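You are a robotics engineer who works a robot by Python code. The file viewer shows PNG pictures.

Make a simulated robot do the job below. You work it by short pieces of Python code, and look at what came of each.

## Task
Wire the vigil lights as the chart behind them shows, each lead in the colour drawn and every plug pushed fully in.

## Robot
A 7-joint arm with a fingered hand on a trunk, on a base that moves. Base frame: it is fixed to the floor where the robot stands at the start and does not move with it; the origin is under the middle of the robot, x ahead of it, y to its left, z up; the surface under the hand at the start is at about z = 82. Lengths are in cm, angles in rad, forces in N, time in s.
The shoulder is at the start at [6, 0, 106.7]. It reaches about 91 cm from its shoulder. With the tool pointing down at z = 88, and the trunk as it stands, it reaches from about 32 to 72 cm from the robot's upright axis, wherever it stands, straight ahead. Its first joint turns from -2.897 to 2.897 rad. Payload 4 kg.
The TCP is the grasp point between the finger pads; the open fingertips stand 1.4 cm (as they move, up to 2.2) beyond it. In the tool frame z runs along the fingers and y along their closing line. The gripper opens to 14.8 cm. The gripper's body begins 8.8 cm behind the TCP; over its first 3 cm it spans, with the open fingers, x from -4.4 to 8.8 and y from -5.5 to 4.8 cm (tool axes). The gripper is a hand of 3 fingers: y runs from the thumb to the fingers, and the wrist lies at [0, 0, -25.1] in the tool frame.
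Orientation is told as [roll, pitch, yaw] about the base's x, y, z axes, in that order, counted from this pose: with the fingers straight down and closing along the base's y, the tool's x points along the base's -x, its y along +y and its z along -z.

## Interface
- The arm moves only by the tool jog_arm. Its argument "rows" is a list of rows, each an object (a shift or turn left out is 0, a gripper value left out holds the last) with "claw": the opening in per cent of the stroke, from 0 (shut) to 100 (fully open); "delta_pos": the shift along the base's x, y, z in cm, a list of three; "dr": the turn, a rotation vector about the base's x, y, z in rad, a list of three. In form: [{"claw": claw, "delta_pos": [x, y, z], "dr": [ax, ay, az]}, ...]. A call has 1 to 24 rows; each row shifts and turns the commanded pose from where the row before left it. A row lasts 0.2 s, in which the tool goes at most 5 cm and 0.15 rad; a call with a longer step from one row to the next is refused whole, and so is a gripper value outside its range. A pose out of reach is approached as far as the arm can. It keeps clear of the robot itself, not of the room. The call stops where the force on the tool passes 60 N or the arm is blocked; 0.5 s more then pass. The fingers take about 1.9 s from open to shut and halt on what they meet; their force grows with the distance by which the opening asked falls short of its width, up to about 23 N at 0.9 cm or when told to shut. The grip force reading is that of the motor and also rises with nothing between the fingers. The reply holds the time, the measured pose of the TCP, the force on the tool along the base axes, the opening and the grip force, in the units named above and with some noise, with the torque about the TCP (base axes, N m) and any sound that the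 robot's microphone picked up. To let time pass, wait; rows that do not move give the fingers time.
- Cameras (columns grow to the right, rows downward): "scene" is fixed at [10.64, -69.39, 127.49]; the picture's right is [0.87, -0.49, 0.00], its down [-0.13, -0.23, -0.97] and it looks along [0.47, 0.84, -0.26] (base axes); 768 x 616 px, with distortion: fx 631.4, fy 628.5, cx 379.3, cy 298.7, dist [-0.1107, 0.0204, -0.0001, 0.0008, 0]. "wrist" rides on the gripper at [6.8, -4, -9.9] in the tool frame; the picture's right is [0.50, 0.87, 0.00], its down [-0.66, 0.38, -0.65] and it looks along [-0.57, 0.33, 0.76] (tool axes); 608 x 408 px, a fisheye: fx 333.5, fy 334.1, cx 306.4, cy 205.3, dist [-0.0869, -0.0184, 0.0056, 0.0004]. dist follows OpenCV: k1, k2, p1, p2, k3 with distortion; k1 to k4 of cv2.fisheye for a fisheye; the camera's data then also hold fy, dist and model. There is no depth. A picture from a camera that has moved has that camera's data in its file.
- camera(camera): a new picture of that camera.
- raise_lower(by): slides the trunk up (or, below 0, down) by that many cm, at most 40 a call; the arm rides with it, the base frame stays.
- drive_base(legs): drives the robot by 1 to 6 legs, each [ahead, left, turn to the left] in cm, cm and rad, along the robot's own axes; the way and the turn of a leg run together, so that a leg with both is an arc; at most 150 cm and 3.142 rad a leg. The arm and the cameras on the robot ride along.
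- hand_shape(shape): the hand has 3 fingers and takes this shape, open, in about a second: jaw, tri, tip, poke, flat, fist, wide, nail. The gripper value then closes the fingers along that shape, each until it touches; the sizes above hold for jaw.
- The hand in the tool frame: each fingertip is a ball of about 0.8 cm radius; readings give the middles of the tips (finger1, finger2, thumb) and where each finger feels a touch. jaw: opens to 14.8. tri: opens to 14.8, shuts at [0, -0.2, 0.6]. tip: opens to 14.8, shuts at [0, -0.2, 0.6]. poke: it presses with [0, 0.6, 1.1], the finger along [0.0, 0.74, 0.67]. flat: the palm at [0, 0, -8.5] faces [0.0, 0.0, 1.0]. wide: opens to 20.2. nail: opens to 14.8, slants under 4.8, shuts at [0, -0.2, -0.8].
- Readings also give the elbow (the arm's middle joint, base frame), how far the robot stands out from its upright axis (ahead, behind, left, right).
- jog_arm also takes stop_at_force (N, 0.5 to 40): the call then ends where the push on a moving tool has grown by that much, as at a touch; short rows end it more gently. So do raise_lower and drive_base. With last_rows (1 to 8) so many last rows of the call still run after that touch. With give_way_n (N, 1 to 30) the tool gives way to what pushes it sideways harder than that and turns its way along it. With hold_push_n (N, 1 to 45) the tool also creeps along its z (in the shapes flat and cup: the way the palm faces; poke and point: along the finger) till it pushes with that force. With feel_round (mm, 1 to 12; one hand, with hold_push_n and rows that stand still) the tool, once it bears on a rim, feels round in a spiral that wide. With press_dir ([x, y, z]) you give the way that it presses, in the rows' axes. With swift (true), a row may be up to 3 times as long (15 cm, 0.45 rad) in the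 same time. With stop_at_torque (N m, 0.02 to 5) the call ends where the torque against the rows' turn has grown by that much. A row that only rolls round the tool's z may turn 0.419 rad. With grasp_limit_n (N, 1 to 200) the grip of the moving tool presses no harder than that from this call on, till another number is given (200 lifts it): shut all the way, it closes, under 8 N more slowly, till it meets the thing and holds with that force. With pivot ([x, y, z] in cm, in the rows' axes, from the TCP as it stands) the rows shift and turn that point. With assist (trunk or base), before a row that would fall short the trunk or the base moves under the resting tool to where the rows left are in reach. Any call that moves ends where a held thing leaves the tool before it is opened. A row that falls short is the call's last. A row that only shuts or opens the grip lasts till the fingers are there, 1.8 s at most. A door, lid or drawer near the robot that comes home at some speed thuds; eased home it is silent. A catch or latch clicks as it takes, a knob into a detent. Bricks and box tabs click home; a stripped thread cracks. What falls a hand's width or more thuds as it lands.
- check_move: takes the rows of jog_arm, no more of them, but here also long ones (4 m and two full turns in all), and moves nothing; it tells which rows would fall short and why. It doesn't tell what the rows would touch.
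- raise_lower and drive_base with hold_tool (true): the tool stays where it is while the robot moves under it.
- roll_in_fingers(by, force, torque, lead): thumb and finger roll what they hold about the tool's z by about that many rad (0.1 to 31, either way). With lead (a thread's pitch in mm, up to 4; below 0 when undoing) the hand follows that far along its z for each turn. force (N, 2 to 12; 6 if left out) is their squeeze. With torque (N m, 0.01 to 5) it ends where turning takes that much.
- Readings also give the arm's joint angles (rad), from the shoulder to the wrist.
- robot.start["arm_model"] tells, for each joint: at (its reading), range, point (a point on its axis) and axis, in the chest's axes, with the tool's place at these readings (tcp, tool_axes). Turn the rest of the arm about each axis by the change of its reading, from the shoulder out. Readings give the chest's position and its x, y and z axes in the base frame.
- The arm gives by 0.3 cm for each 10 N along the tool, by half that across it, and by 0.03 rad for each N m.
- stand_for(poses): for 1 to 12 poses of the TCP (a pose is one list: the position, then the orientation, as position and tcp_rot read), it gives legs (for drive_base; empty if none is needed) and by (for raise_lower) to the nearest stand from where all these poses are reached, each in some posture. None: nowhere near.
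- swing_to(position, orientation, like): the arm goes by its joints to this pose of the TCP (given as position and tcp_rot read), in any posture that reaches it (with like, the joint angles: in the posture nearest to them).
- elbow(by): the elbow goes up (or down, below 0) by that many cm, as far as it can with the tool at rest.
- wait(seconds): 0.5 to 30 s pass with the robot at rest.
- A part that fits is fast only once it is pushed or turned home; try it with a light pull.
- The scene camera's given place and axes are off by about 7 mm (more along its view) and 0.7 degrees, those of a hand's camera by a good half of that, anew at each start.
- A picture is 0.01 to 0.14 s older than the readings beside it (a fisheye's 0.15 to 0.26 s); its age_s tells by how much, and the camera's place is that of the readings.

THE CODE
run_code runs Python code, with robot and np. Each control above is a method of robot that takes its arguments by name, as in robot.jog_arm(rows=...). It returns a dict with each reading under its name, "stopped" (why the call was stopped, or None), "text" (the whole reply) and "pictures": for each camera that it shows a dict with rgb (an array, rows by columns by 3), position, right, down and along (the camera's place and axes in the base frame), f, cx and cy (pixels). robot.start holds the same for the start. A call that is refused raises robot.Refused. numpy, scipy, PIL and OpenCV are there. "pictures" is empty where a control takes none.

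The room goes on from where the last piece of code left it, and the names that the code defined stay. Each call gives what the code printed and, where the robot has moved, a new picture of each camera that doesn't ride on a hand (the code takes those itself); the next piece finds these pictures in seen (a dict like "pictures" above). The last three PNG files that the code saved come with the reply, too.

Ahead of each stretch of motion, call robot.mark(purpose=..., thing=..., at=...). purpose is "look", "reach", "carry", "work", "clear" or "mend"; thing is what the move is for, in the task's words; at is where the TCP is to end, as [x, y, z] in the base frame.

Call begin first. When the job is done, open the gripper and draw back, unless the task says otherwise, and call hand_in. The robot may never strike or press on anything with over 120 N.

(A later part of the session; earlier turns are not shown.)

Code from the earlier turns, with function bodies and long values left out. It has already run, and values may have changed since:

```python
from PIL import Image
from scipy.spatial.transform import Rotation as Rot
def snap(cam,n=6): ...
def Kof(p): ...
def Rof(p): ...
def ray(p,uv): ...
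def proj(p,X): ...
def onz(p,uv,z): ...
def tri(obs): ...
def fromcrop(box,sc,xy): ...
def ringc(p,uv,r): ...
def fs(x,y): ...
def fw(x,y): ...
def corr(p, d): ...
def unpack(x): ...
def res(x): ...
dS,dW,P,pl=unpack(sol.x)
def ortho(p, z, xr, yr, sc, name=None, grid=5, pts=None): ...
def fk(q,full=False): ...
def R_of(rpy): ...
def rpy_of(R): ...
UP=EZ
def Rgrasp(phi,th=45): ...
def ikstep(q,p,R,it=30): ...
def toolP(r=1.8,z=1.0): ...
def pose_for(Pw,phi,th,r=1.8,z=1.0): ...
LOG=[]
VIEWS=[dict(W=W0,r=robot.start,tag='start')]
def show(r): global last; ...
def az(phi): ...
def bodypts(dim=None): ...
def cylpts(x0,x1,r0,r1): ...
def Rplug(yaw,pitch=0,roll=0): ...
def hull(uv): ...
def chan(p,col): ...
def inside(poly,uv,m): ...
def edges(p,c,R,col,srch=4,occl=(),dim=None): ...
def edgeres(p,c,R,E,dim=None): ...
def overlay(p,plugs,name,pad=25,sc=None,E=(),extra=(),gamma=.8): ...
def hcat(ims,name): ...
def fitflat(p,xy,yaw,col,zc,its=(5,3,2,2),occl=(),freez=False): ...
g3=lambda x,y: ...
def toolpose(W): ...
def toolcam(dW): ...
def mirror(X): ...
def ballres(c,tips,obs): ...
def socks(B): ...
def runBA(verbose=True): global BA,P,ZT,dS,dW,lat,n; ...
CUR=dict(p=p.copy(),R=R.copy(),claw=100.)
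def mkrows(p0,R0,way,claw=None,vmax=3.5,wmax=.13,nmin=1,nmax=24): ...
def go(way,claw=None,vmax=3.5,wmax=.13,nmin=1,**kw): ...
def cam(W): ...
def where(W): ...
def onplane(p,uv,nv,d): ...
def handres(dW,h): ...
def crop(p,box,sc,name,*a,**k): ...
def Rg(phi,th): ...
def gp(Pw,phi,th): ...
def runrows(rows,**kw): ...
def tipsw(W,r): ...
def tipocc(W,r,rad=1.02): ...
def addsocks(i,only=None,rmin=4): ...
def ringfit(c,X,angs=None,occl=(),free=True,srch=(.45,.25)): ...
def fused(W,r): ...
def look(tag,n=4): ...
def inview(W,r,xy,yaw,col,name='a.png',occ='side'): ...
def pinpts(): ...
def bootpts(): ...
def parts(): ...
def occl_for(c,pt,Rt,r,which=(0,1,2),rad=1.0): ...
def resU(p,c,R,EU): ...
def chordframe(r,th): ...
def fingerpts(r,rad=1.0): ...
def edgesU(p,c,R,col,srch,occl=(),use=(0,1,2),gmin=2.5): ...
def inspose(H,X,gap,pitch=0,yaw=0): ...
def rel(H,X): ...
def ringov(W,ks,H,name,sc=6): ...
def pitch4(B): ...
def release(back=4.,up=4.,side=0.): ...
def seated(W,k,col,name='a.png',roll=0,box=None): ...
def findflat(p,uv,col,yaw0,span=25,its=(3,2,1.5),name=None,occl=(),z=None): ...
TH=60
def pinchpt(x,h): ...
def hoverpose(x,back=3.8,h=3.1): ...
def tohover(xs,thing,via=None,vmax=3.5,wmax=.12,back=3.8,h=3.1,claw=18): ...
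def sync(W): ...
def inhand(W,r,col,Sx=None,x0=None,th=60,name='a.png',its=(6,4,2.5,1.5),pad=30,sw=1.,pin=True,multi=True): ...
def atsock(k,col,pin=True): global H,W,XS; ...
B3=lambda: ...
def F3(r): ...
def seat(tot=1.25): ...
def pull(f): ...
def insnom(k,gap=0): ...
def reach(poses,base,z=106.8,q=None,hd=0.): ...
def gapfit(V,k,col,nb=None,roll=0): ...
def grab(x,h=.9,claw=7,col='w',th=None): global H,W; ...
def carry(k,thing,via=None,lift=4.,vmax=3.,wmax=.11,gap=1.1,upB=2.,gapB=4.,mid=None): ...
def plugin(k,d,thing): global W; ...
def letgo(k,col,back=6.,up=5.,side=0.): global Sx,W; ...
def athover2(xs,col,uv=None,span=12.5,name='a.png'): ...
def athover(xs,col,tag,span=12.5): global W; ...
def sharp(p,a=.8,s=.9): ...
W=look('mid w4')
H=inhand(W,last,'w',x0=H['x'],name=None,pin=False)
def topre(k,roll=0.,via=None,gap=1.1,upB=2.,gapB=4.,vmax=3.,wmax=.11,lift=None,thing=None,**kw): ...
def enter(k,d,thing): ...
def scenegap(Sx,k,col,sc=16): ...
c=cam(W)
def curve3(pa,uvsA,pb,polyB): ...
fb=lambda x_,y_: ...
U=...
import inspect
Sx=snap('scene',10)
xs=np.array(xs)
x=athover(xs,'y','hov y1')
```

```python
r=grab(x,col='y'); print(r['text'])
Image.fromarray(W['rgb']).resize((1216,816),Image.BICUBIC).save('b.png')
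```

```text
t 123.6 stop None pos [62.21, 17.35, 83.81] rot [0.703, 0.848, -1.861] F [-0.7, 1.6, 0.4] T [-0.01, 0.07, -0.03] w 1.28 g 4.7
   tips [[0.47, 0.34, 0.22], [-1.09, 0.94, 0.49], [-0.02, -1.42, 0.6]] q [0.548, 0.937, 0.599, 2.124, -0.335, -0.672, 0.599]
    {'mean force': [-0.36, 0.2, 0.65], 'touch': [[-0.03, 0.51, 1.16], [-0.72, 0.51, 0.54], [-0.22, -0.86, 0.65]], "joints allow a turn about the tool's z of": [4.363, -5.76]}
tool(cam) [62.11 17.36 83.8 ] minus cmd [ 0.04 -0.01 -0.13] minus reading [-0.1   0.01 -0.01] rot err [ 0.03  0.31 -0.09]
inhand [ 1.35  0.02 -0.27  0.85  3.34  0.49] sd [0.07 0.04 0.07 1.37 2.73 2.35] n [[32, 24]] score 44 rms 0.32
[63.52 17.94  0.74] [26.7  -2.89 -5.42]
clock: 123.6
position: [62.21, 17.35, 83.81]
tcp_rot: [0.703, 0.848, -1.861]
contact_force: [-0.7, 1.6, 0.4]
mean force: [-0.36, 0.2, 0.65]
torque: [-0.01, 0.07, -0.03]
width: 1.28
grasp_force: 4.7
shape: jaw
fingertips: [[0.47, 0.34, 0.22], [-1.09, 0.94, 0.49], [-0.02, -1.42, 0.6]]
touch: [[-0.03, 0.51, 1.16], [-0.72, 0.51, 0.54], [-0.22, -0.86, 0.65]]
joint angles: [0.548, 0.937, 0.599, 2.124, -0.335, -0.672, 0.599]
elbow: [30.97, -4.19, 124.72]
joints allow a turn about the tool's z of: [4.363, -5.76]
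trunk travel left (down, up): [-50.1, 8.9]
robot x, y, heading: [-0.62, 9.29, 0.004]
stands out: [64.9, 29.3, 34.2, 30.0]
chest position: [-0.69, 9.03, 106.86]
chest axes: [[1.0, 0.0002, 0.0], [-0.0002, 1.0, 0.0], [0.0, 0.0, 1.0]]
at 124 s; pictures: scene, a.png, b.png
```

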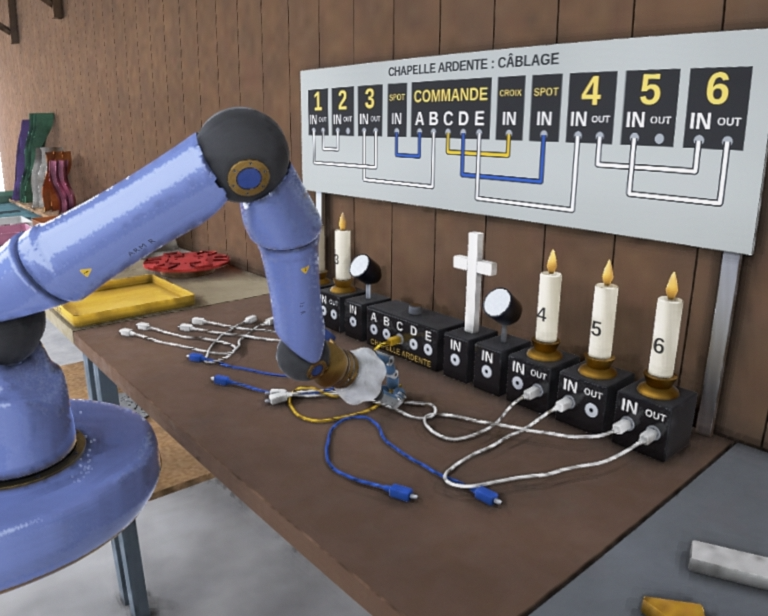

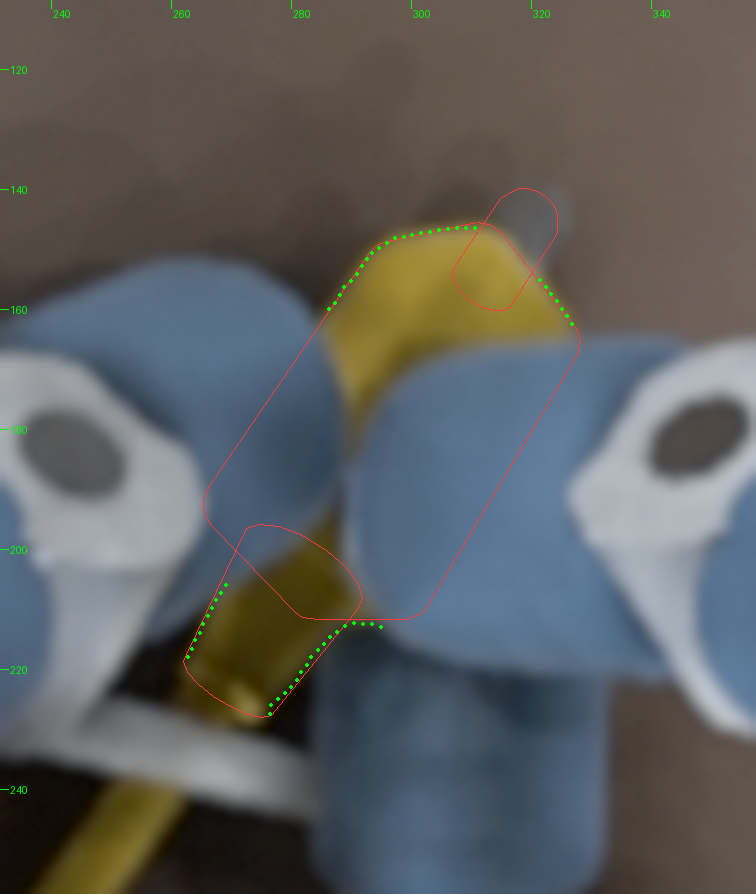

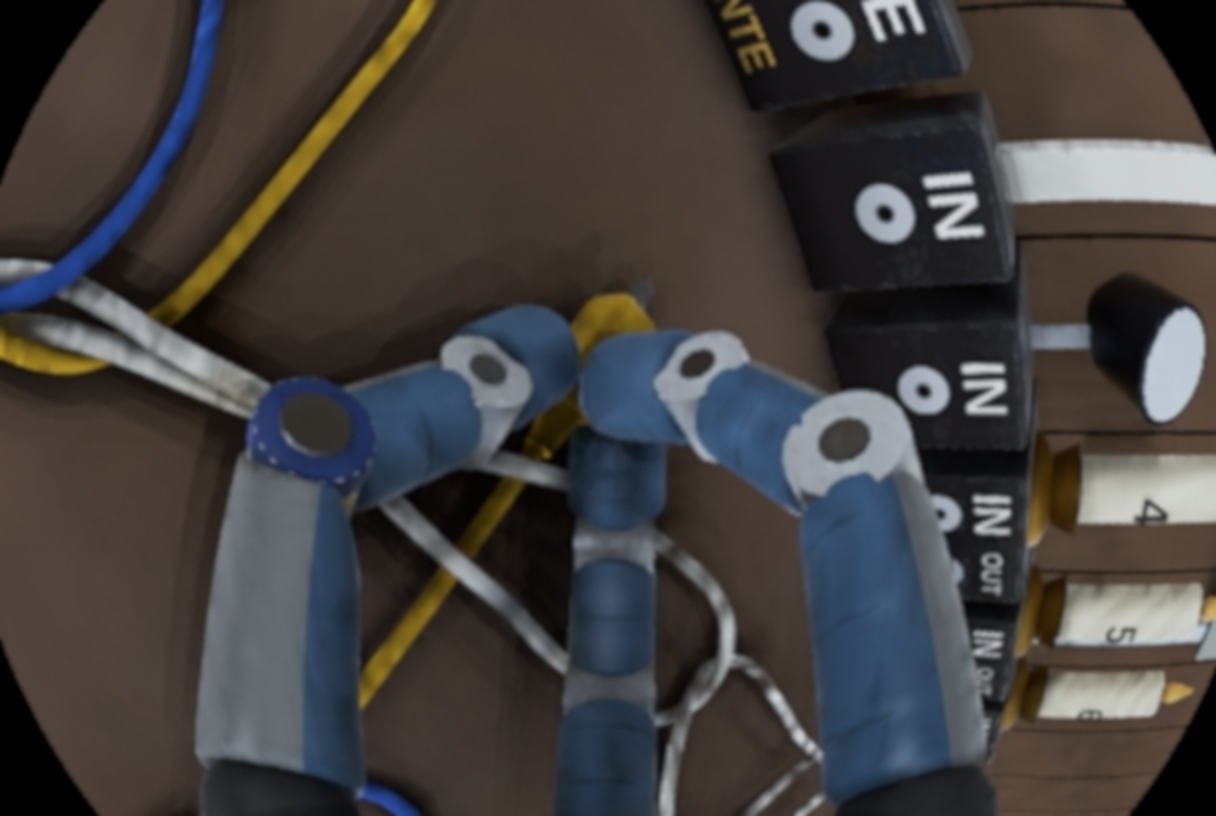

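```python
rr_=robot.camera(camera='wrist'); print(rr_['text'][:900])
for L in LOG:
    if L.get('touch') is not None and L['grasp_force']>2: print(L['clock'],L['grasp_force'],L['width'],L['fingertips'],L['touch'])
W=look('grip y1b'); Sx=snap('scene',8)
H=inhand(W,last,'y',None,th=60,pin=True,x0=H['x']); print(H['cw']-[0,0,ZT])
crop(sharp(Sx),(340,350,460,440),12,'b.png',20)
```

```text
taken
19.2 10.0 1.57 [[0.51, 0.26, 0.14], [-1.11, 0.77, 0.49], [0.07, -1.39, 0.53]] [[-0.05, 0.32, 0.7], [-0.79, 0.34, 0.46], [-0.24, -0.86, 0.51]]
20.8 11.2 1.5 [[0.42, 0.25, -0.04], [-1.21, 0.73, 0.46], [0.07, -1.39, 0.53]] [[-0.22, -0.08, 0.38], [-1.03, 0.16, 0.52], [-0.22, -1.0, 0.49]]
24.1 12.0 1.53 [[0.24, 0.05, -0.06], [-1.19, 0.63, 0.49], [0.07, -1.39, 0.53]] [[-0.04, -0.36, 0.49], [-0.93, 0.24, 0.54], [-0.22, -0.96, 0.47]]
27.2 13.9 1.59 [[0.35, -0.03, -0.23], [-1.18, 0.65, 0.51], [0.07, -1.39, 0.53]] [[0.0, -0.37, 0.64], [-0.97, 0.19, 0.52], [-0.22, -0.98, 0.48]]
29.5 15.3 1.62 [[0.3, -0.03, -0.09], [-1.19, 0.62, 0.51], [0.07, -1.39, 0.53]] [[0.07, -0.37, 0.74], [-0.95, 0.06, 0.52], [-0.19, -0.98, 0.49]]
30.8 12.1 1.48 [[0.3, -0.03, -0.09], [-1.19, 0.62, 0.51], [0.07, -1.39, 0.53]] [[-0.06, -0.2, 0.75], [-0.84, 0.21, 0.56], [-0.21, -1.0, 0.54]]
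31.9 11.9 1.49 [[0.28, 0.04, -0.14], [-1.15, 0.69, 0.5], [0.07, -1.39, 0.53]] [[-0.12, -0.01, 0.62], [-0.84, 0.22, 0.49], [-0.22, -1.02, 0.51]]
40.7 9.3 1.51 [[0.4, 0.36, 0.13], [-1.17, 0.76, 0.48], [0.01, -1.4, 0.5]] [[-0.09, 0.12, 0.54], [-0.96, 0.25, 0.51], [-0.21, -0.94, 0.5]]
43.6 12.1 1.51 [[0.23, 0.1, 0.05], [-1.27, 0.75, 0.58], [0.01, -1.4, 0.5]] [[0.0, -0.25, 0.57], [-0.98, 0.18, 0.51], [-0.34, -0.98, 0.46]]
45.6 10.0 1.44 [[0.3, 0.1, -0.01], [-1.27, 0.75, 0.58], [0.01, -1.4, 0.5]] [[-0.18, -0.32, 0.35], [-1.02, 0.17, 0.52], [-0.35, -1.02, 0.57]]
48.0 13.2 1.52 [[0.23, 0.04, -0.1], [-1.22, 0.59, 0.54], [0.01, -1.4, 0.5]] [[0.08, -0.44, 0.6], [-1.02, 0.09, 0.63], [-0.2, -0.96, 0.51]]
49.1 11.7 1.49 [[0.3, 0.1, 0.01], [-1.28, 0.69, 0.5], [0.01, -1.4, 0.5]] [[0.02, -0.4, 0.61], [-0.96, 0.21, 0.53], [-0.3, -0.93, 0.44]]
59.1 16.0 1.85 [[0.35, 0.17, -0.09], [-1.01, 0.72, 0.28], [0.06, -1.4, 0.4]] [[-0.25, 0.38, 0.72], [-0.66, 0.32, 0.28], [-0.18, -0.86, 0.42]]
63.5 21.5 1.86 [[0.08, 0.1, -0.13], [-1.08, 0.61, 0.28], [0.06, -1.4, 0.4]] [[-0.21, -0.3, 0.33], [-0.83, 0.24, 0.38], [-0.21, -1.02, 0.38]]
65.8 22.3 1.96 [[0.18, 0.07, -0.07], [-1.14, 0.68, 0.28], [0.06, -1.4, 0.4]] [[-0.32, -0.28, 0.24], [-0.87, 0.23, 0.32], [-0.26, -0.96, 0.36]]
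68.3 22.5 2.01 [[0.18, 0.07, -0.07], [-1.1, 0.55, 0.32], [-0.02, -1.39, 0.27]] [[-0.42, -0.08, 0.31], [-0.86, 0.17, 0.33], [-0.14, -1.0, 0.25]]
69.8 23.1 1.95 [[0.18, 0.07, -0.07], [-1.15, 0.69, 0.34], [-0.02, -1.39, 0.27]] [[-0.26, 0.13, 0.51], [-0.82, 0.35, 0.33], [-0.14, -1.01, 0.25]]
78.0 16.0 1.92 [[0.17, 0.11, -0.12], [-0.96, 0.85, 0.46], [-0.03, -1.41, 0.39]] [[-0.35, 0.25, 0.73], [-0.78, 0.26, 0.31], [-0.23, -1.0, 0.4]]
82.3 11.6 1.76 [[0.27, 0.0, -0.15], [-1.09, 0.65, 0.37], [0.03, -1.57, 0.49]] [[-0.46, 0.07, 0.52], [-0.85, 0.18, 0.43], [-0.25, -1.03, 0.42]]
94.5 12.2 1.87 [[0.05, -0.04, -0.21], [-1.03, 0.68, 0.41], [-0.01, -1.51, 0.41]] [None, [-0.8, 0.11, 0.4], [-0.25, -0.96, 0.42]]
96.7 12.3 1.74 [[0.04, -0.03, -0.11], [-1.03, 0.68, 0.41], [-0.03, -1.4, 0.47]] [[-0.55, 0.28, 0.55], [-0.83, 0.17, 0.42], [-0.34, -1.12, 0.53]]
98.8 11.9 1.74 [[-0.03, -0.06, -0.21], [-1.15, 0.54, 0.44], [-0.03, -1.4, 0.47]] [[-0.21, -0.32, 0.53], [-0.88, 0.09, 0.4], [-0.28, -1.14, 0.51]]
99.9 11.6 1.69 [[0.09, 0.04, -0.14], [-1.15, 0.75, 0.4], [0.03, -1.4, 0.39]] [[-0.21, -0.06, 0.61], [-0.96, 0.28, 0.4], [-0.35, -1.01, 0.37]]
108.2 11.6 1.87 [[0.39, 0.25, -0.19], [-1.0, 0.85, 0.37], [0.02, -1.4, 0.39]] [[-0.2, 0.45, 0.74], [-0.88, 0.3, 0.45], [-0.21, -0.9, 0.46]]
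110.8 12.2 1.87 [[0.21, 0.08, -0.22], [-1.21, 0.73, 0.44], [0.02, -1.4, 0.39]] [None, [-0.88, 0.16, 0.46], [-0.22, -1.04, 0.42]]
112.9 11.9 1.87 [[0.21, 0.08, -0.22], [-1.21, 0.73, 0.44], [0.02, -1.4, 0.39]] [None, [-0.93, 0.21, 0.39], [-0.15, -1.01, 0.39]]
115.2 12.3 2.08 [[0.21, 0.08, -0.22], [-1.25, 0.67, 0.28], [-0.02, -1.54, 0.4]] [None, [-0.88, 0.12, 0.26], [-0.22, -1.08, 0.4]]
116.3 11.8 1.98 [[0.21, 0.08, -0.22], [-1.14, 0.66, 0.36], [-0.02, -1.54, 0.4]] [None, [-0.91, 0.24, 0.42], [-0.2, -1.02, 0.41]]
123.6 4.7 1.28 [[0.47, 0.34, 0.22], [-1.09, 0.94, 0.49], [-0.02, -1.42, 0.6]] [[-0.03, 0.51, 1.16], [-0.72, 0.51, 0.54], [-0.22, -0.86, 0.65]]
inhand [ 1.33  0.02 -0.22  1.18  5.74  0.77] sd [0.06 0.04 0.06 0.86 1.52 2.56] n [[34, 26, 18]] score 56 rms 0.35
[63.49 17.93  0.78]
at 124 s; pictures: a.png, b.png
```

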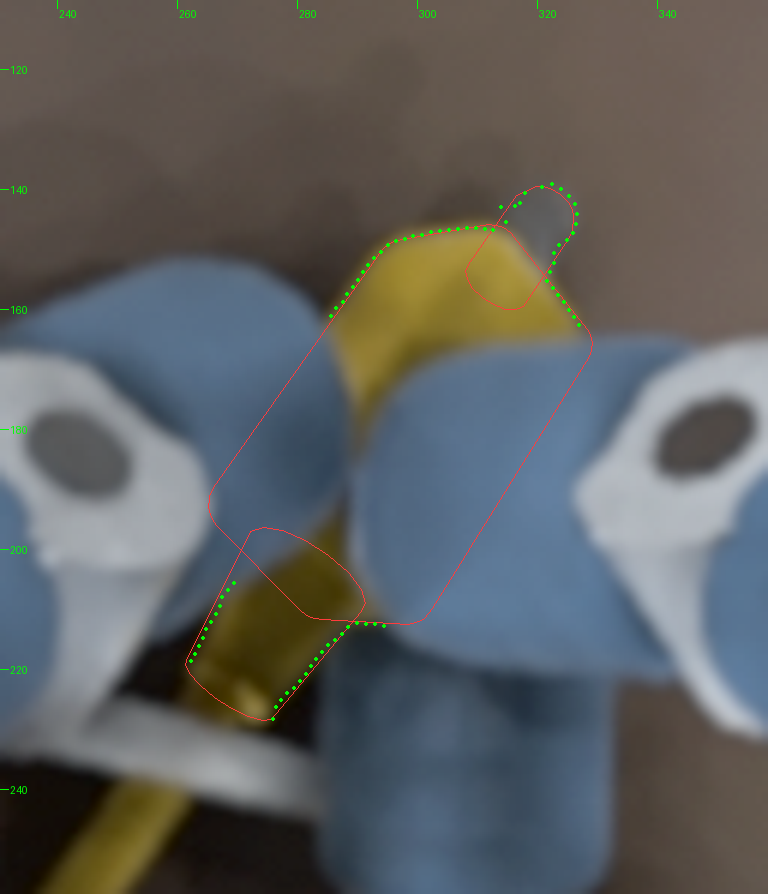

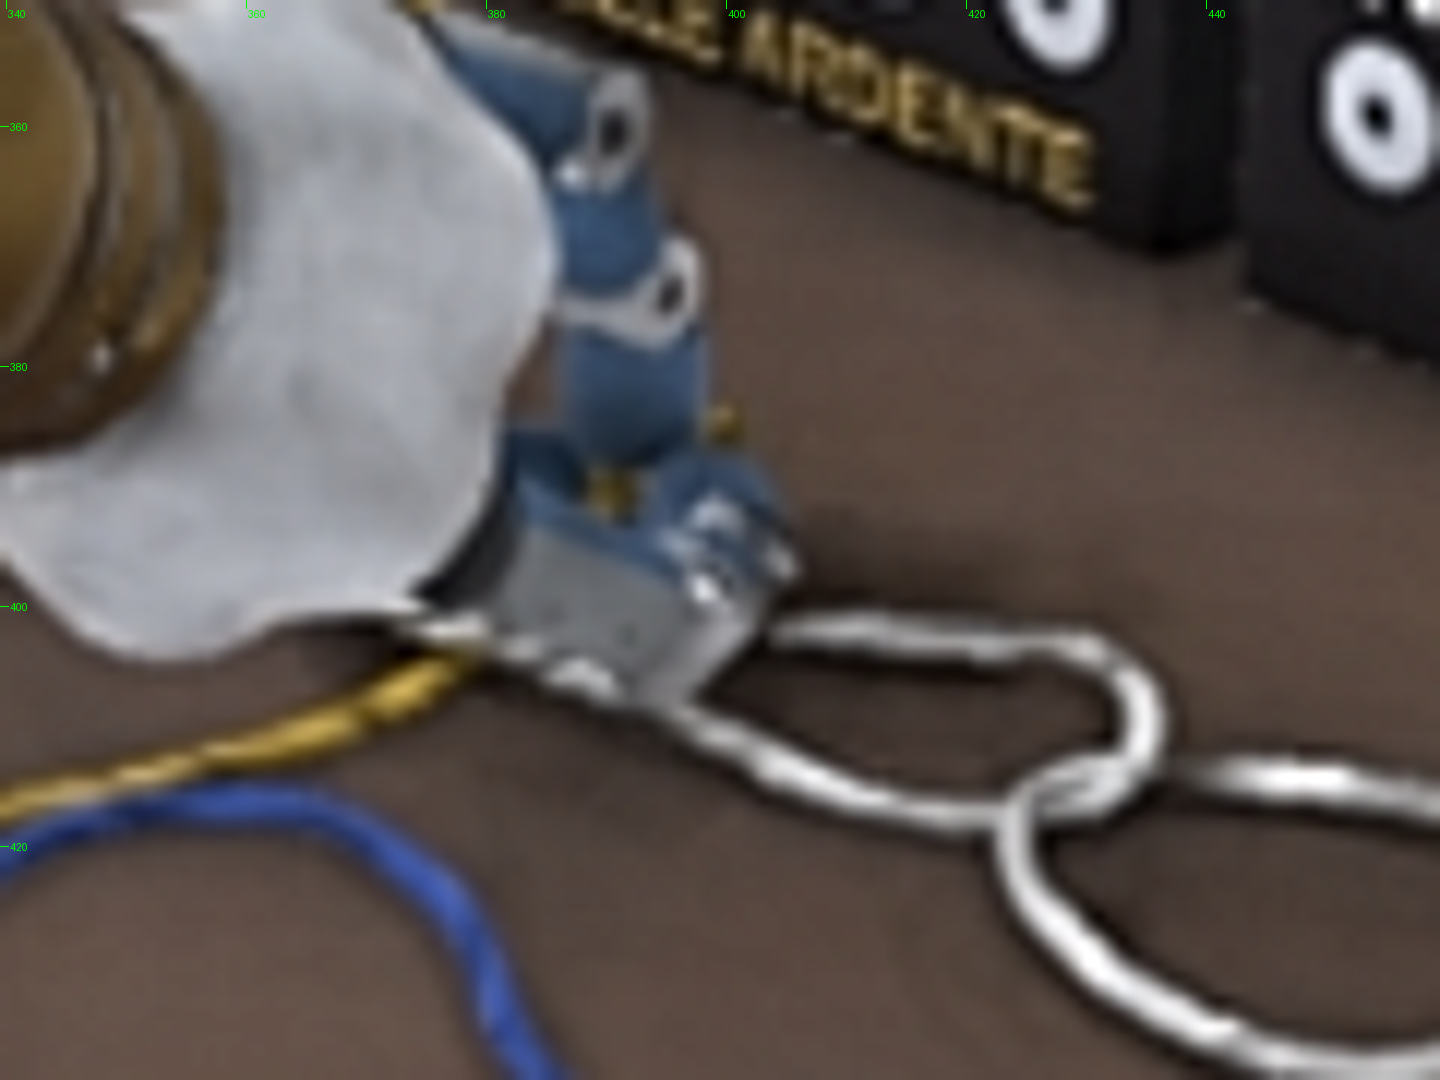

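```python
xg=np.array([63.5,17.93,26.]); robot.mark(purpose='mend',thing='yellow lead, second plug: grip farther forward',at=gp(pinchpt(xg,.9),xg[2],TH)[0].tolist())
r=runrows([dict(claw=16),dict(),dict(delta_pos=[0,0,.6],claw=18),dict(delta_pos=(UP*.6+az(26)*.35).tolist()),dict(delta_pos=(UP*.1+az(26)*.35).tolist())])
W=look('regrip y1'); where(W)
c=cam(W); x=athover2(xg,'y',uv=proj(c,np.r_[xg[:2],ZT+.68])[0])
```

```text
t 125.7 stop None pos [62.76, 17.53, 85.09] rot [0.705, 0.848, -1.858] F [0.2, -0.1, -0.5] T [-0.05, 0.0, 0.03] w 2.69 g 0.2
   tips [[1.91, 1.05, 0.62], [-2.07, 1.16, 0.46], [-0.02, -2.17, 0.67]] q [0.546, 0.909, 0.613, 2.112, -0.323, -0.637, 0.611]
    {"joints allow a turn about the tool's z of": [4.363, -5.76]}
tool(cam) [62.77 17.59 85.13] minus cmd [ 0.06 -0.08 -0.1 ] minus reading [0.01 0.06 0.04] rot err [ 0.16  0.26 -0.15]
plug [63.8  17.82 24.83] score 65/88 rms 0.47
at 126 s; pictures: scene, a.png
```

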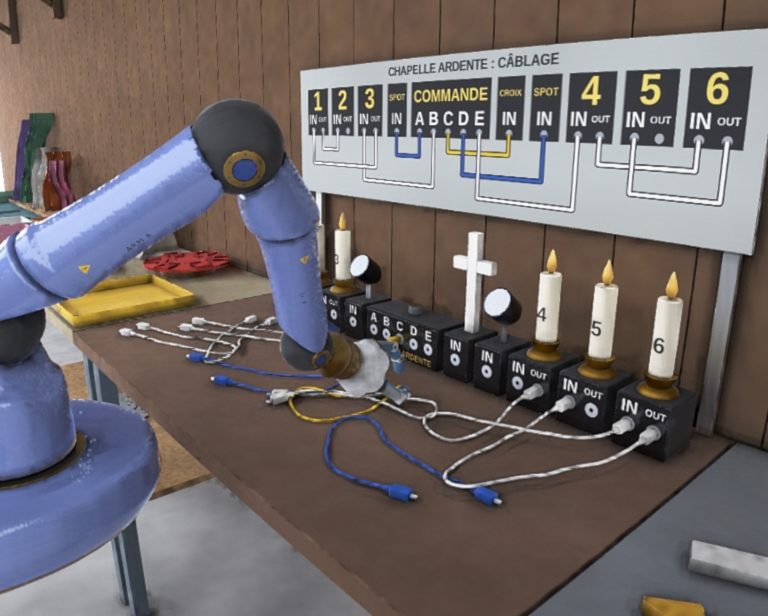

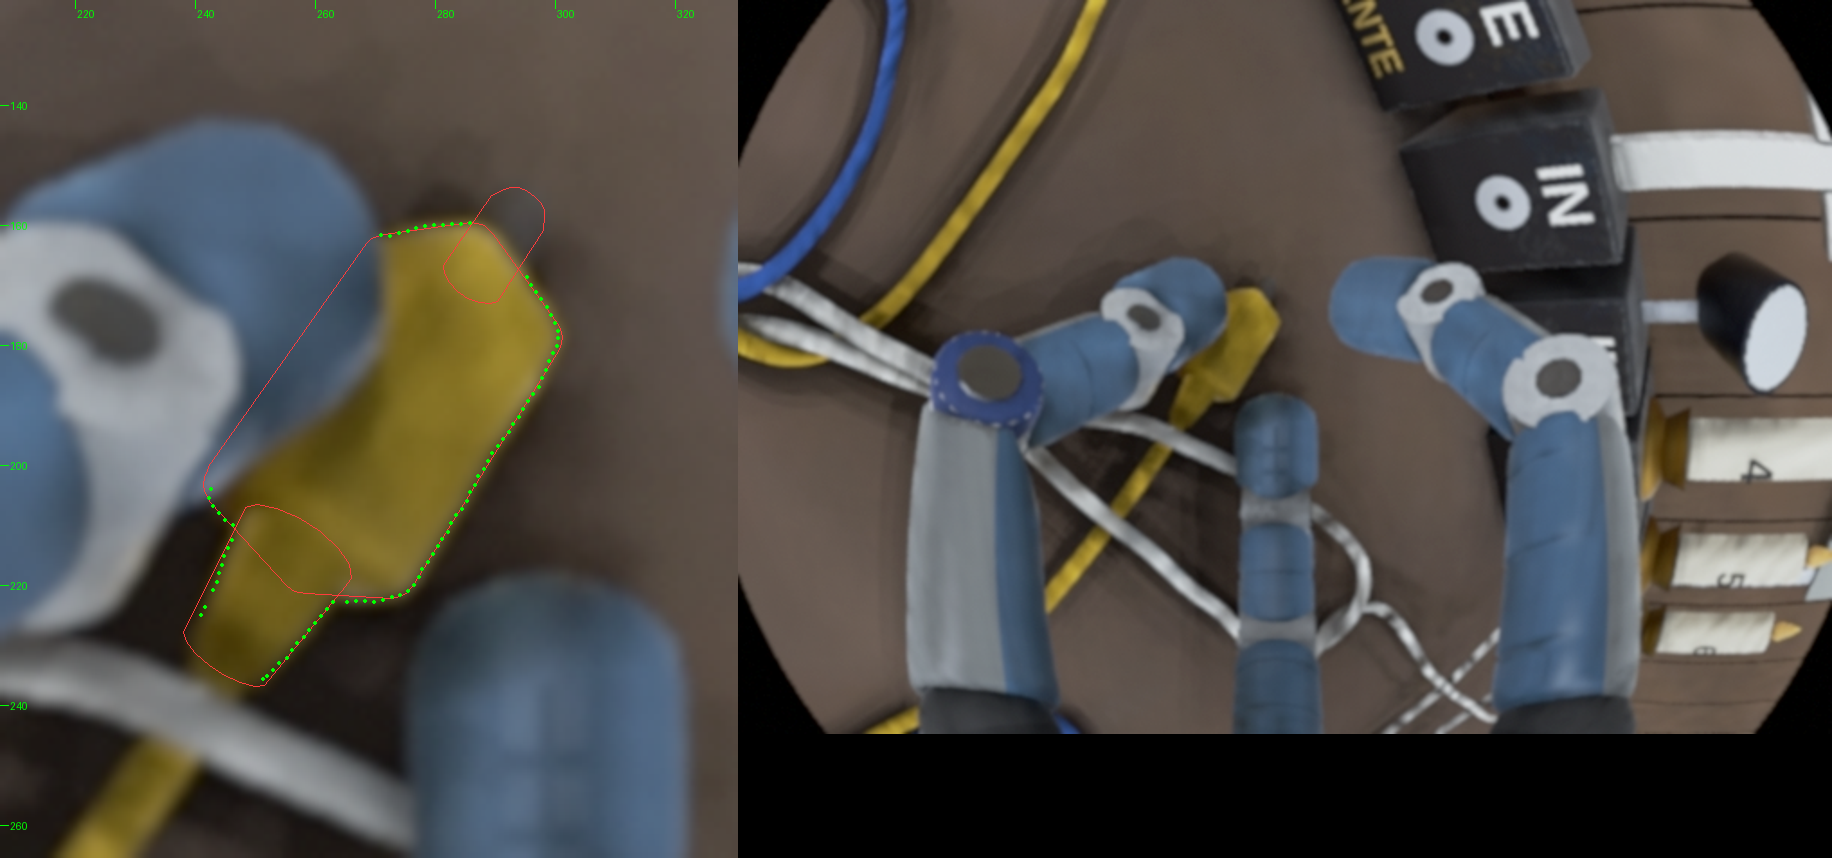

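```python
def grabv(x,h=.9,claw=7,col='w',th=None,fw=0.,h0=1.3):
    global W,H
    sync(W); th=th or TH; a=az(x[2])
    rows=mkrows(CUR['p'],CUR['R'],[gp(pinchpt(x,h+h0)+a*fw,x[2],th),gp(pinchpt(x,h+.25)+a*fw,x[2],th)],claw=18,vmax=1.1,wmax=.05)
    rows+=[dict(delta_pos=[0,0,-.13],claw=14.5),dict(delta_pos=[0,0,-.12]),dict(),dict(claw=claw),dict(),dict(),dict(),dict()]
    r=runrows(rows)
    W=look('grip'); where(W)
    H=inhand(W,last,col,None,th=th,pin=False); print(H['cw']-[0,0,ZT],Rot.from_matrix(H['Rw']).as_euler('ZYX',degrees=True))
    return r
r=grabv(x,col='y',fw=.2,h0=1.2)
```

```text
t 128.4 stop None pos [63.35, 17.69, 83.98] rot [0.716, 0.847, -1.851] F [0.0, -0.4, 0.9] T [0.02, 0.01, 0.0] w 1.31 g 7.8
   tips [[0.41, 0.15, 0.14], [-0.96, 1.01, 0.45], [-0.04, -1.37, 0.53]] q [0.529, 0.949, 0.597, 2.082, -0.326, -0.653, 0.595]
    {'mean force': [0.01, -0.33, 0.68], 'touch': [[-0.07, 0.53, 0.91], [-0.69, 0.52, 0.51], [-0.22, -0.7, 0.49]], "joints allow a turn about the tool's z of": [4.363, -5.76]}
tool(cam) [63.41 17.66 83.99] minus cmd [0.03 0.04 0.06] minus reading [ 0.06 -0.03  0.01] rot err [-0.22 -0.13 -0.06]
inhand [ 0.77 -0.01 -0.5  -0.41  1.39  0.11] sd [0.05 0.04 0.07 1.36 2.54 2.73] n [[28, 28]] score 48 rms 0.27
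[64.31 17.92  0.8 ] [27.4  -1.02 -8.72]
at 128 s; pictures: scene, a.png
```

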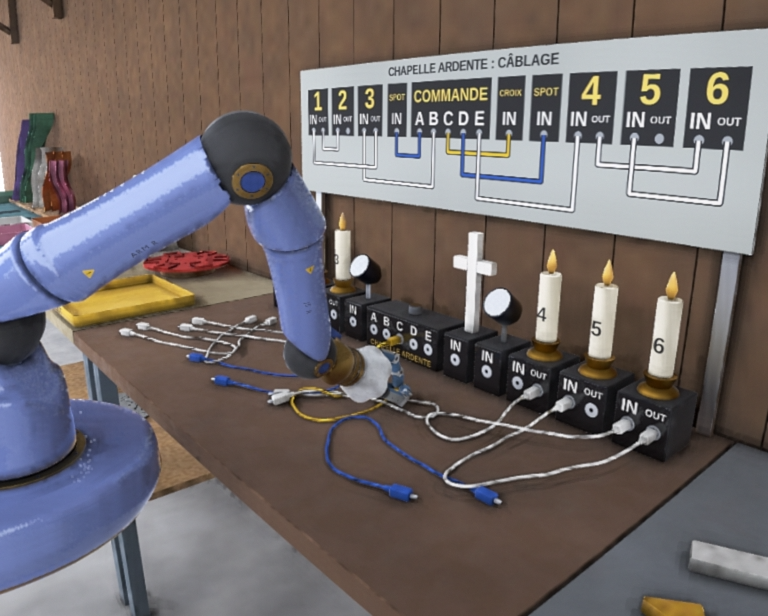

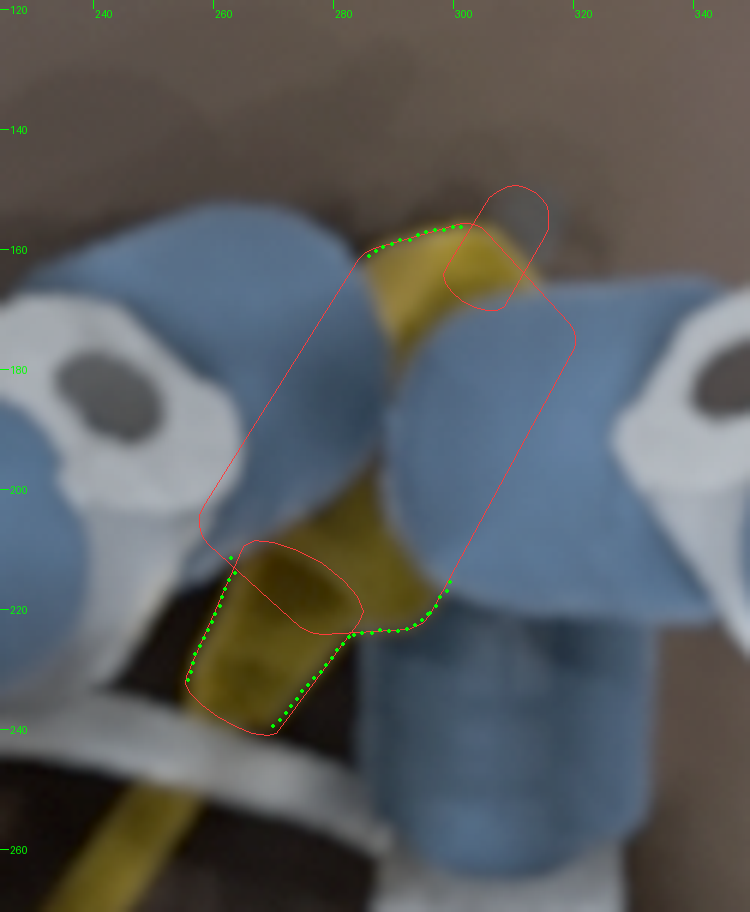

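```python
pt,Rt=toolpose(W)
for nm,t,c_ in zip(('f1','f2','th'),last['fingertips'],last['touch']):
    a=pt+Rt@np.array(t); b=pt+Rt@np.array(c_); print(nm,'tip z',a[2]-ZT,'touch z',b[2]-ZT,'in plug',H['Rw'].T@(b-H['cw']))
for V in VIEWS:
    if V['tag'].startswith(('grip','pre')) and V['r'].get('touch') is not None:
        pt_,Rt_=toolpose(V['W']); print(V['tag'],V['r']['clock'],[round((pt_+Rt_@np.array(t))[2]-ZT,2) for t in V['r']['fingertips']],V['r']['grasp_force'])
H=inhand(W,last,'y',None,th=60,pin=True,x0=H['x']); print(H['cw']-[0,0,ZT],Rot.from_matrix(H['Rw']).as_euler('ZYX',degrees=True))
Image.fromarray(W['rgb']).resize((1216,816),Image.BICUBIC).save('b.png')
```

```text
f1 tip z 2.305197789980298 touch z 1.72757104027923 in plug [-0.04 -0.49  0.86]
f2 tip z 1.5014214471215297 touch z 1.4592731131863133 in plug [-0.68 -0.72  0.56]
th tip z 1.109539056106442 touch z 1.2876748778858058 in plug [-0.74  0.59  0.59]
grip w1 11.0 [np.float64(2.56), np.float64(0.99), np.float64(0.99)] 0.1
grip w1 b 19.2 [np.float64(2.36), np.float64(1.19), np.float64(1.12)] 10.0
pre 6O 24.1 [np.float64(5.24), np.float64(4.15), np.float64(4.19)] 12.0
grip 40.7 [np.float64(2.34), np.float64(1.17), np.float64(1.1)] 9.3
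pre 5I 43.6 [np.float64(5.0), np.float64(3.72), np.float64(4.13)] 12.1
grip 59.1 [np.float64(2.34), np.float64(1.38), np.float64(1.2)] 16.0
pre 4O 63.5 [np.float64(4.95), np.float64(4.1), np.float64(4.03)] 21.5
grip 78.0 [np.float64(2.22), np.float64(1.41), np.float64(1.15)] 16.0
pre 6I 94.5 [np.float64(5.2), np.float64(4.78), np.float64(3.87)] 12.2
grip 108.2 [np.float64(2.53), np.float64(1.46), np.float64(1.24)] 11.6
pre C 110.8 [np.float64(5.15), np.float64(4.04), np.float64(4.07)] 12.2
grip 123.6 [np.float64(2.2), np.float64(1.15), np.float64(0.88)] 4.7
grip y1b 123.6 [np.float64(2.2), np.float64(1.15), np.float64(0.88)] 4.7
grip 128.4 [np.float64(2.31), np.float64(1.5), np.float64(1.11)] 7.8
inhand [ 0.78 -0.01 -0.43 -0.58  3.75 -0.19] sd [0.05 0.04 0.07 1.27 2.25 2.69] n [[28, 28, 9]] score 56 rms 0.24
[64.32 17.93  0.88] [27.6  -3.39 -9.04]
at 128 s; pictures: a.png, b.png
```

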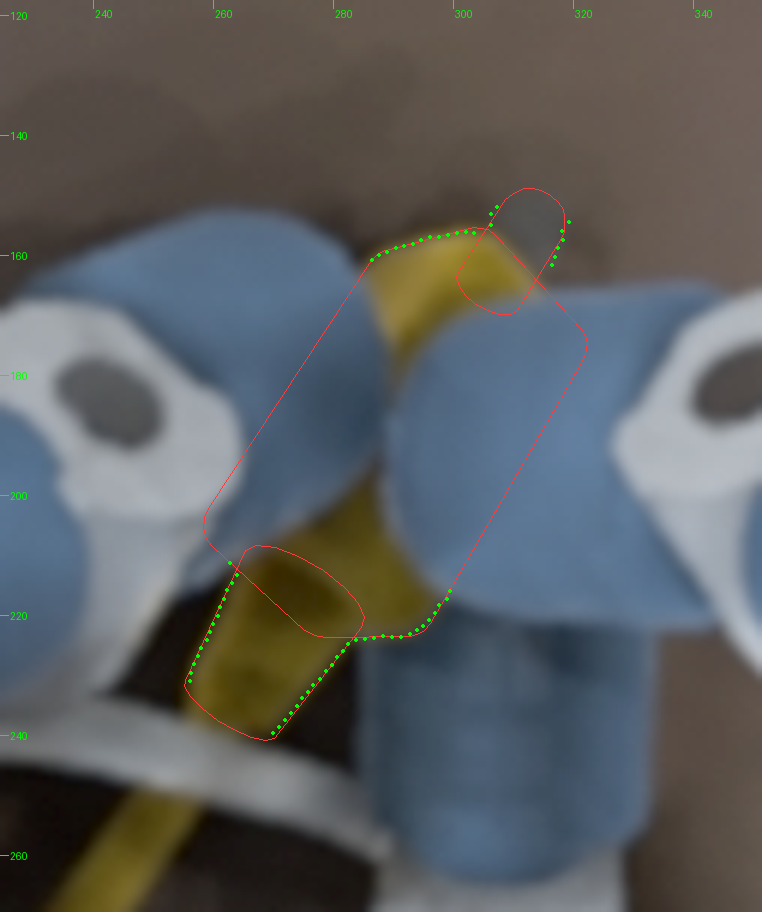

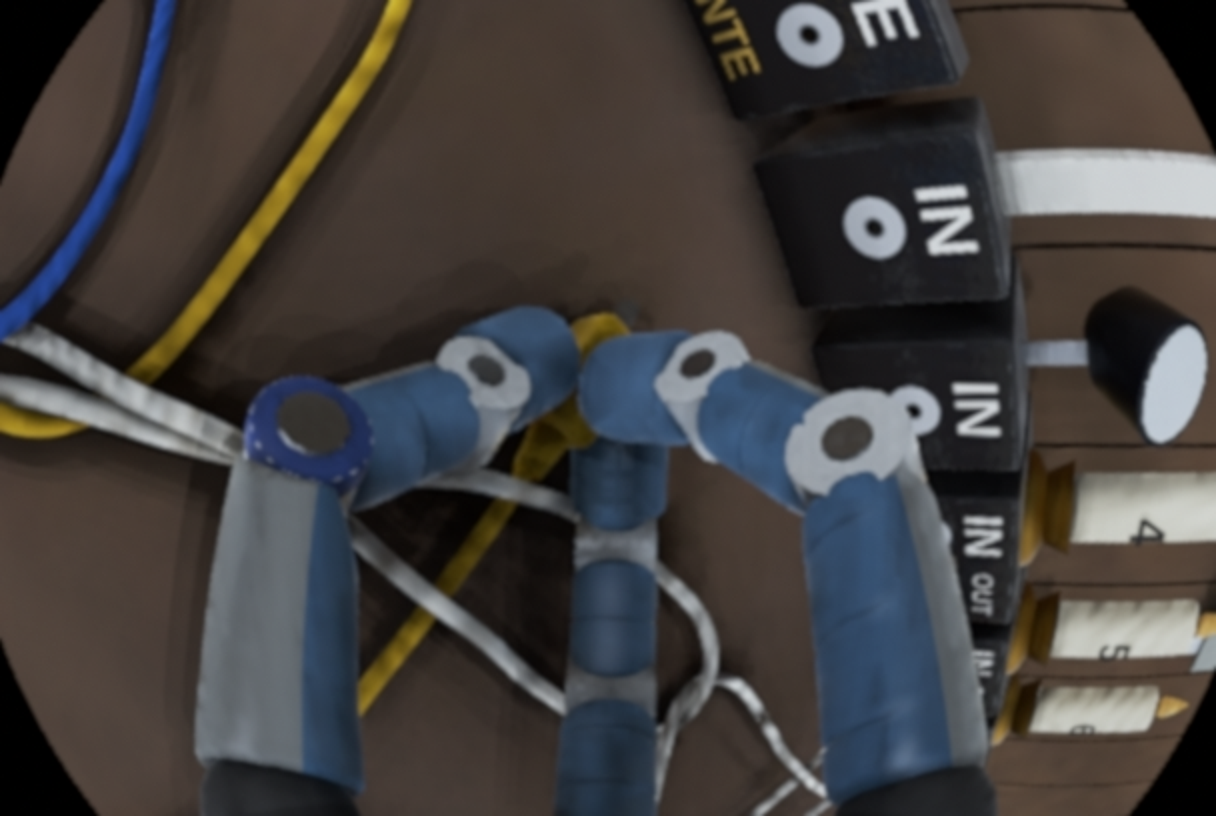

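```python
r=topre('X',roll=0,lift=3.5,thing='yellow lead, second plug to the cross IN',upB=1.2,gapB=4.,vmax=2.2)
d=atsock('X','y')
Image.fromarray(W['rgb']).resize((1216,816),Image.BICUBIC).save('b.png')
```

```text
t 130.7 stop None pos [72.14, 17.89, 87.13] rot [0.652, 0.802, -2.187] F [-0.9, 0.4, 0.7] T [0.0, 0.04, 0.01] w 1.22 g 4.6
   tips [[0.62, 0.38, 0.36], [-1.11, 1.01, 0.61], [-0.01, -1.38, 0.57]] q [0.187, 0.871, 0.41, 1.796, 0.271, -0.496, 0.511]
    {'touch': [None, [-0.85, 0.53, 0.62], [-0.28, -0.8, 0.63]], "joints allow a turn about the tool's z of": [4.189, -6.283]}
tool(cam) [72.13 17.8  87.04] minus cmd [-0.1   0.02  0.  ] minus reading [-0.01 -0.09 -0.09] rot err [-0.23  0.17  0.35]
inhand [ 0.79 -0.02 -0.52 -0.88  3.22 -0.07] sd [0.05 0.04 0.06 1.28 1.97 2.62] n [[30, 20, 3]] score 40 rms 0.35
ring off [-0.02  0.02] R 1.135 rms 0.013
tip rel (in,left,up) [-1.14  0.07 -0.23] yaw err 0.3 pitch -0.6 roll -4.4
at 131 s; pictures: scene, a.png, b.png
```

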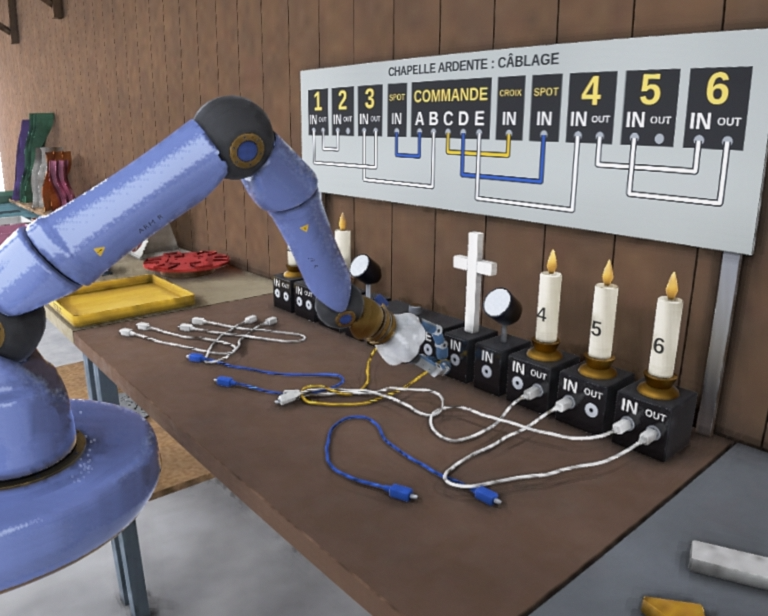

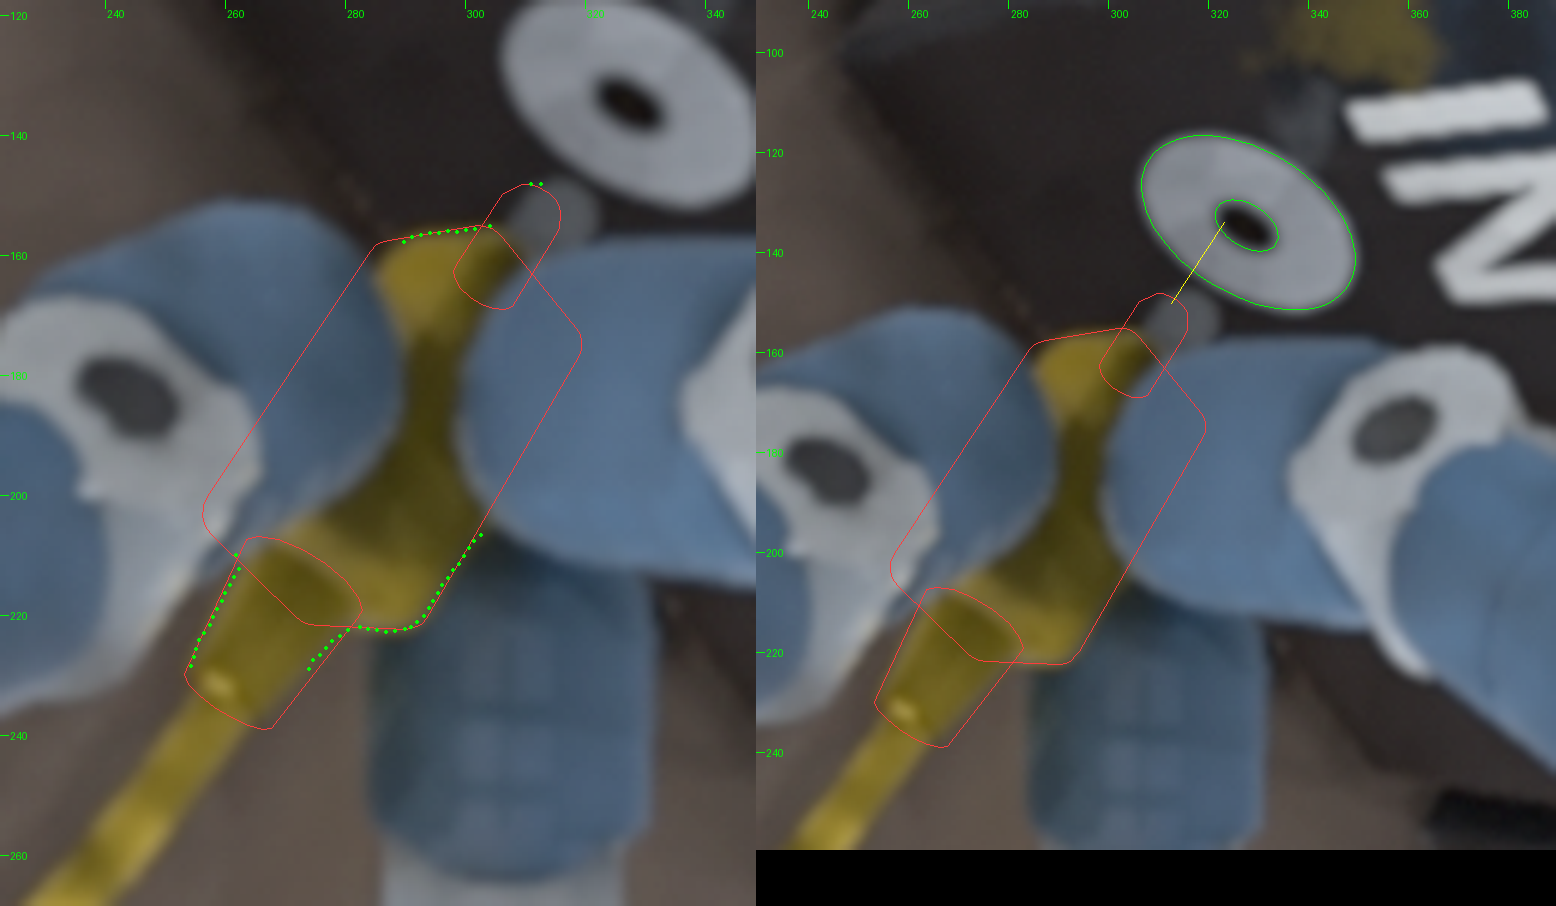

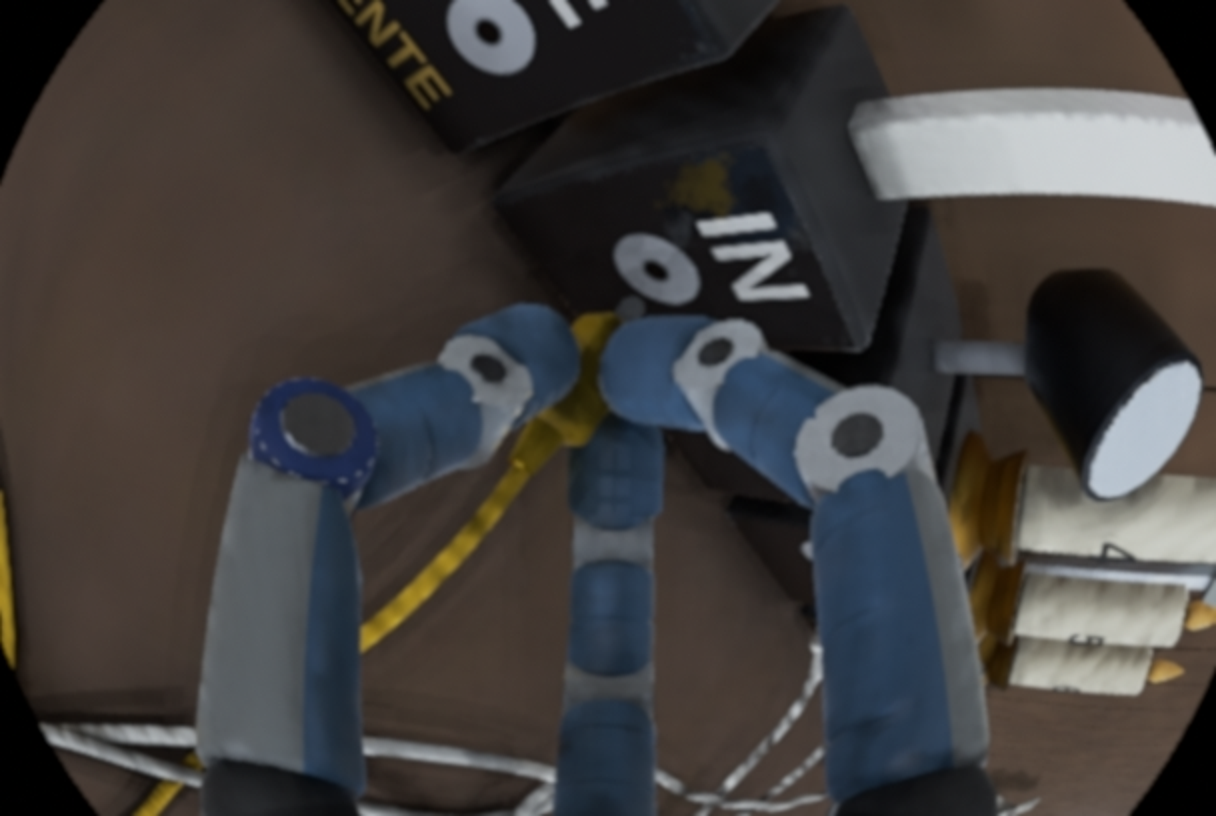

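```python
Sx=snap('scene',8); W=look('pre X b',6); where(W)
for x0 in ([.75,0,-.45,-1,8,0],[.75,0,-.4,-3,8,-8],[.75,0,-.5,0,7,8]):
    Ht=inhand(W,last,'y',Sx,x0=x0,name='a.png',pin=True,th=60,its=(4,3,2.5,1.5,1.5)); rel(Ht,XS)
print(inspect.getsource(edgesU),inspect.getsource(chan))
crop(W,(240,110,370,260),7,'b.png',20,gamma=.55)
crop(sharp(Sx),(400,320,480,400),12,'c.png',20)
```

```text
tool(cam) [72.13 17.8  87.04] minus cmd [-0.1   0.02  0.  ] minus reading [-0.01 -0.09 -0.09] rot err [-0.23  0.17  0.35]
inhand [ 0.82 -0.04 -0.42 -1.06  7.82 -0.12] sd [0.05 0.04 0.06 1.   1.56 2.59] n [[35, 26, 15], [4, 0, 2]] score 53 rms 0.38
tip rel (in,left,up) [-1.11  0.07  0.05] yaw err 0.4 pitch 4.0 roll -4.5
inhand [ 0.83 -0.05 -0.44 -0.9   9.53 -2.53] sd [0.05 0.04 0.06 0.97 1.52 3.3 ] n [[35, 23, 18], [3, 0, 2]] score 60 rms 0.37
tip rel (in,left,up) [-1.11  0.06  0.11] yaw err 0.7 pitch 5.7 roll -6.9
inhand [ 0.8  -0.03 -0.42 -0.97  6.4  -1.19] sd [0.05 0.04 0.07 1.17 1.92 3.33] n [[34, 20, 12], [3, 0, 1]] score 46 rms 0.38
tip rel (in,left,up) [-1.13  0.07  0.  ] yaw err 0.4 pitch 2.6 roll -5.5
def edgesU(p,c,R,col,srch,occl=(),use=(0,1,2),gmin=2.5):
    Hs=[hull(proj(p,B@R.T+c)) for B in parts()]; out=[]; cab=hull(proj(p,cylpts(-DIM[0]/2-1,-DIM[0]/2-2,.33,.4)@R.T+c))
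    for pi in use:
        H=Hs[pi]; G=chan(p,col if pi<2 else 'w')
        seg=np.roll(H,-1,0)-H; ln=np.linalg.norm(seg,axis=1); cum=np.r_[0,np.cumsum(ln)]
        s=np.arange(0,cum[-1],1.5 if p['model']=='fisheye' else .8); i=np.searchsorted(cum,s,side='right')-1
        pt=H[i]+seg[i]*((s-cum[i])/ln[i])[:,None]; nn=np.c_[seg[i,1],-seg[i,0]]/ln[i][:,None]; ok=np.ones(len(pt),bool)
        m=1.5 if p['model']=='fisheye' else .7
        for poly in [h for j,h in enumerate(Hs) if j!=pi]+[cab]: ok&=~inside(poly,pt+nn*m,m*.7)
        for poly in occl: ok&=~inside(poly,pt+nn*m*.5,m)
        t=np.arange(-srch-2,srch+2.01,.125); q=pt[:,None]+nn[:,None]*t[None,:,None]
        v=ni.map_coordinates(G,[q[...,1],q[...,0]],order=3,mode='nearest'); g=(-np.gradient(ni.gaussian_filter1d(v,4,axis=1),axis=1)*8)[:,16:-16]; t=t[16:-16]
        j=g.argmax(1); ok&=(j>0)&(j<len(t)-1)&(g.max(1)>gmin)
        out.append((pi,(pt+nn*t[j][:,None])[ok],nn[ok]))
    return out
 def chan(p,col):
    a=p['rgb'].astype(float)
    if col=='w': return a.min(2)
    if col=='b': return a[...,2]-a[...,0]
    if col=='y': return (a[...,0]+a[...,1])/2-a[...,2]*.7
at 131 s; pictures: a.png, b.png, c.png
```

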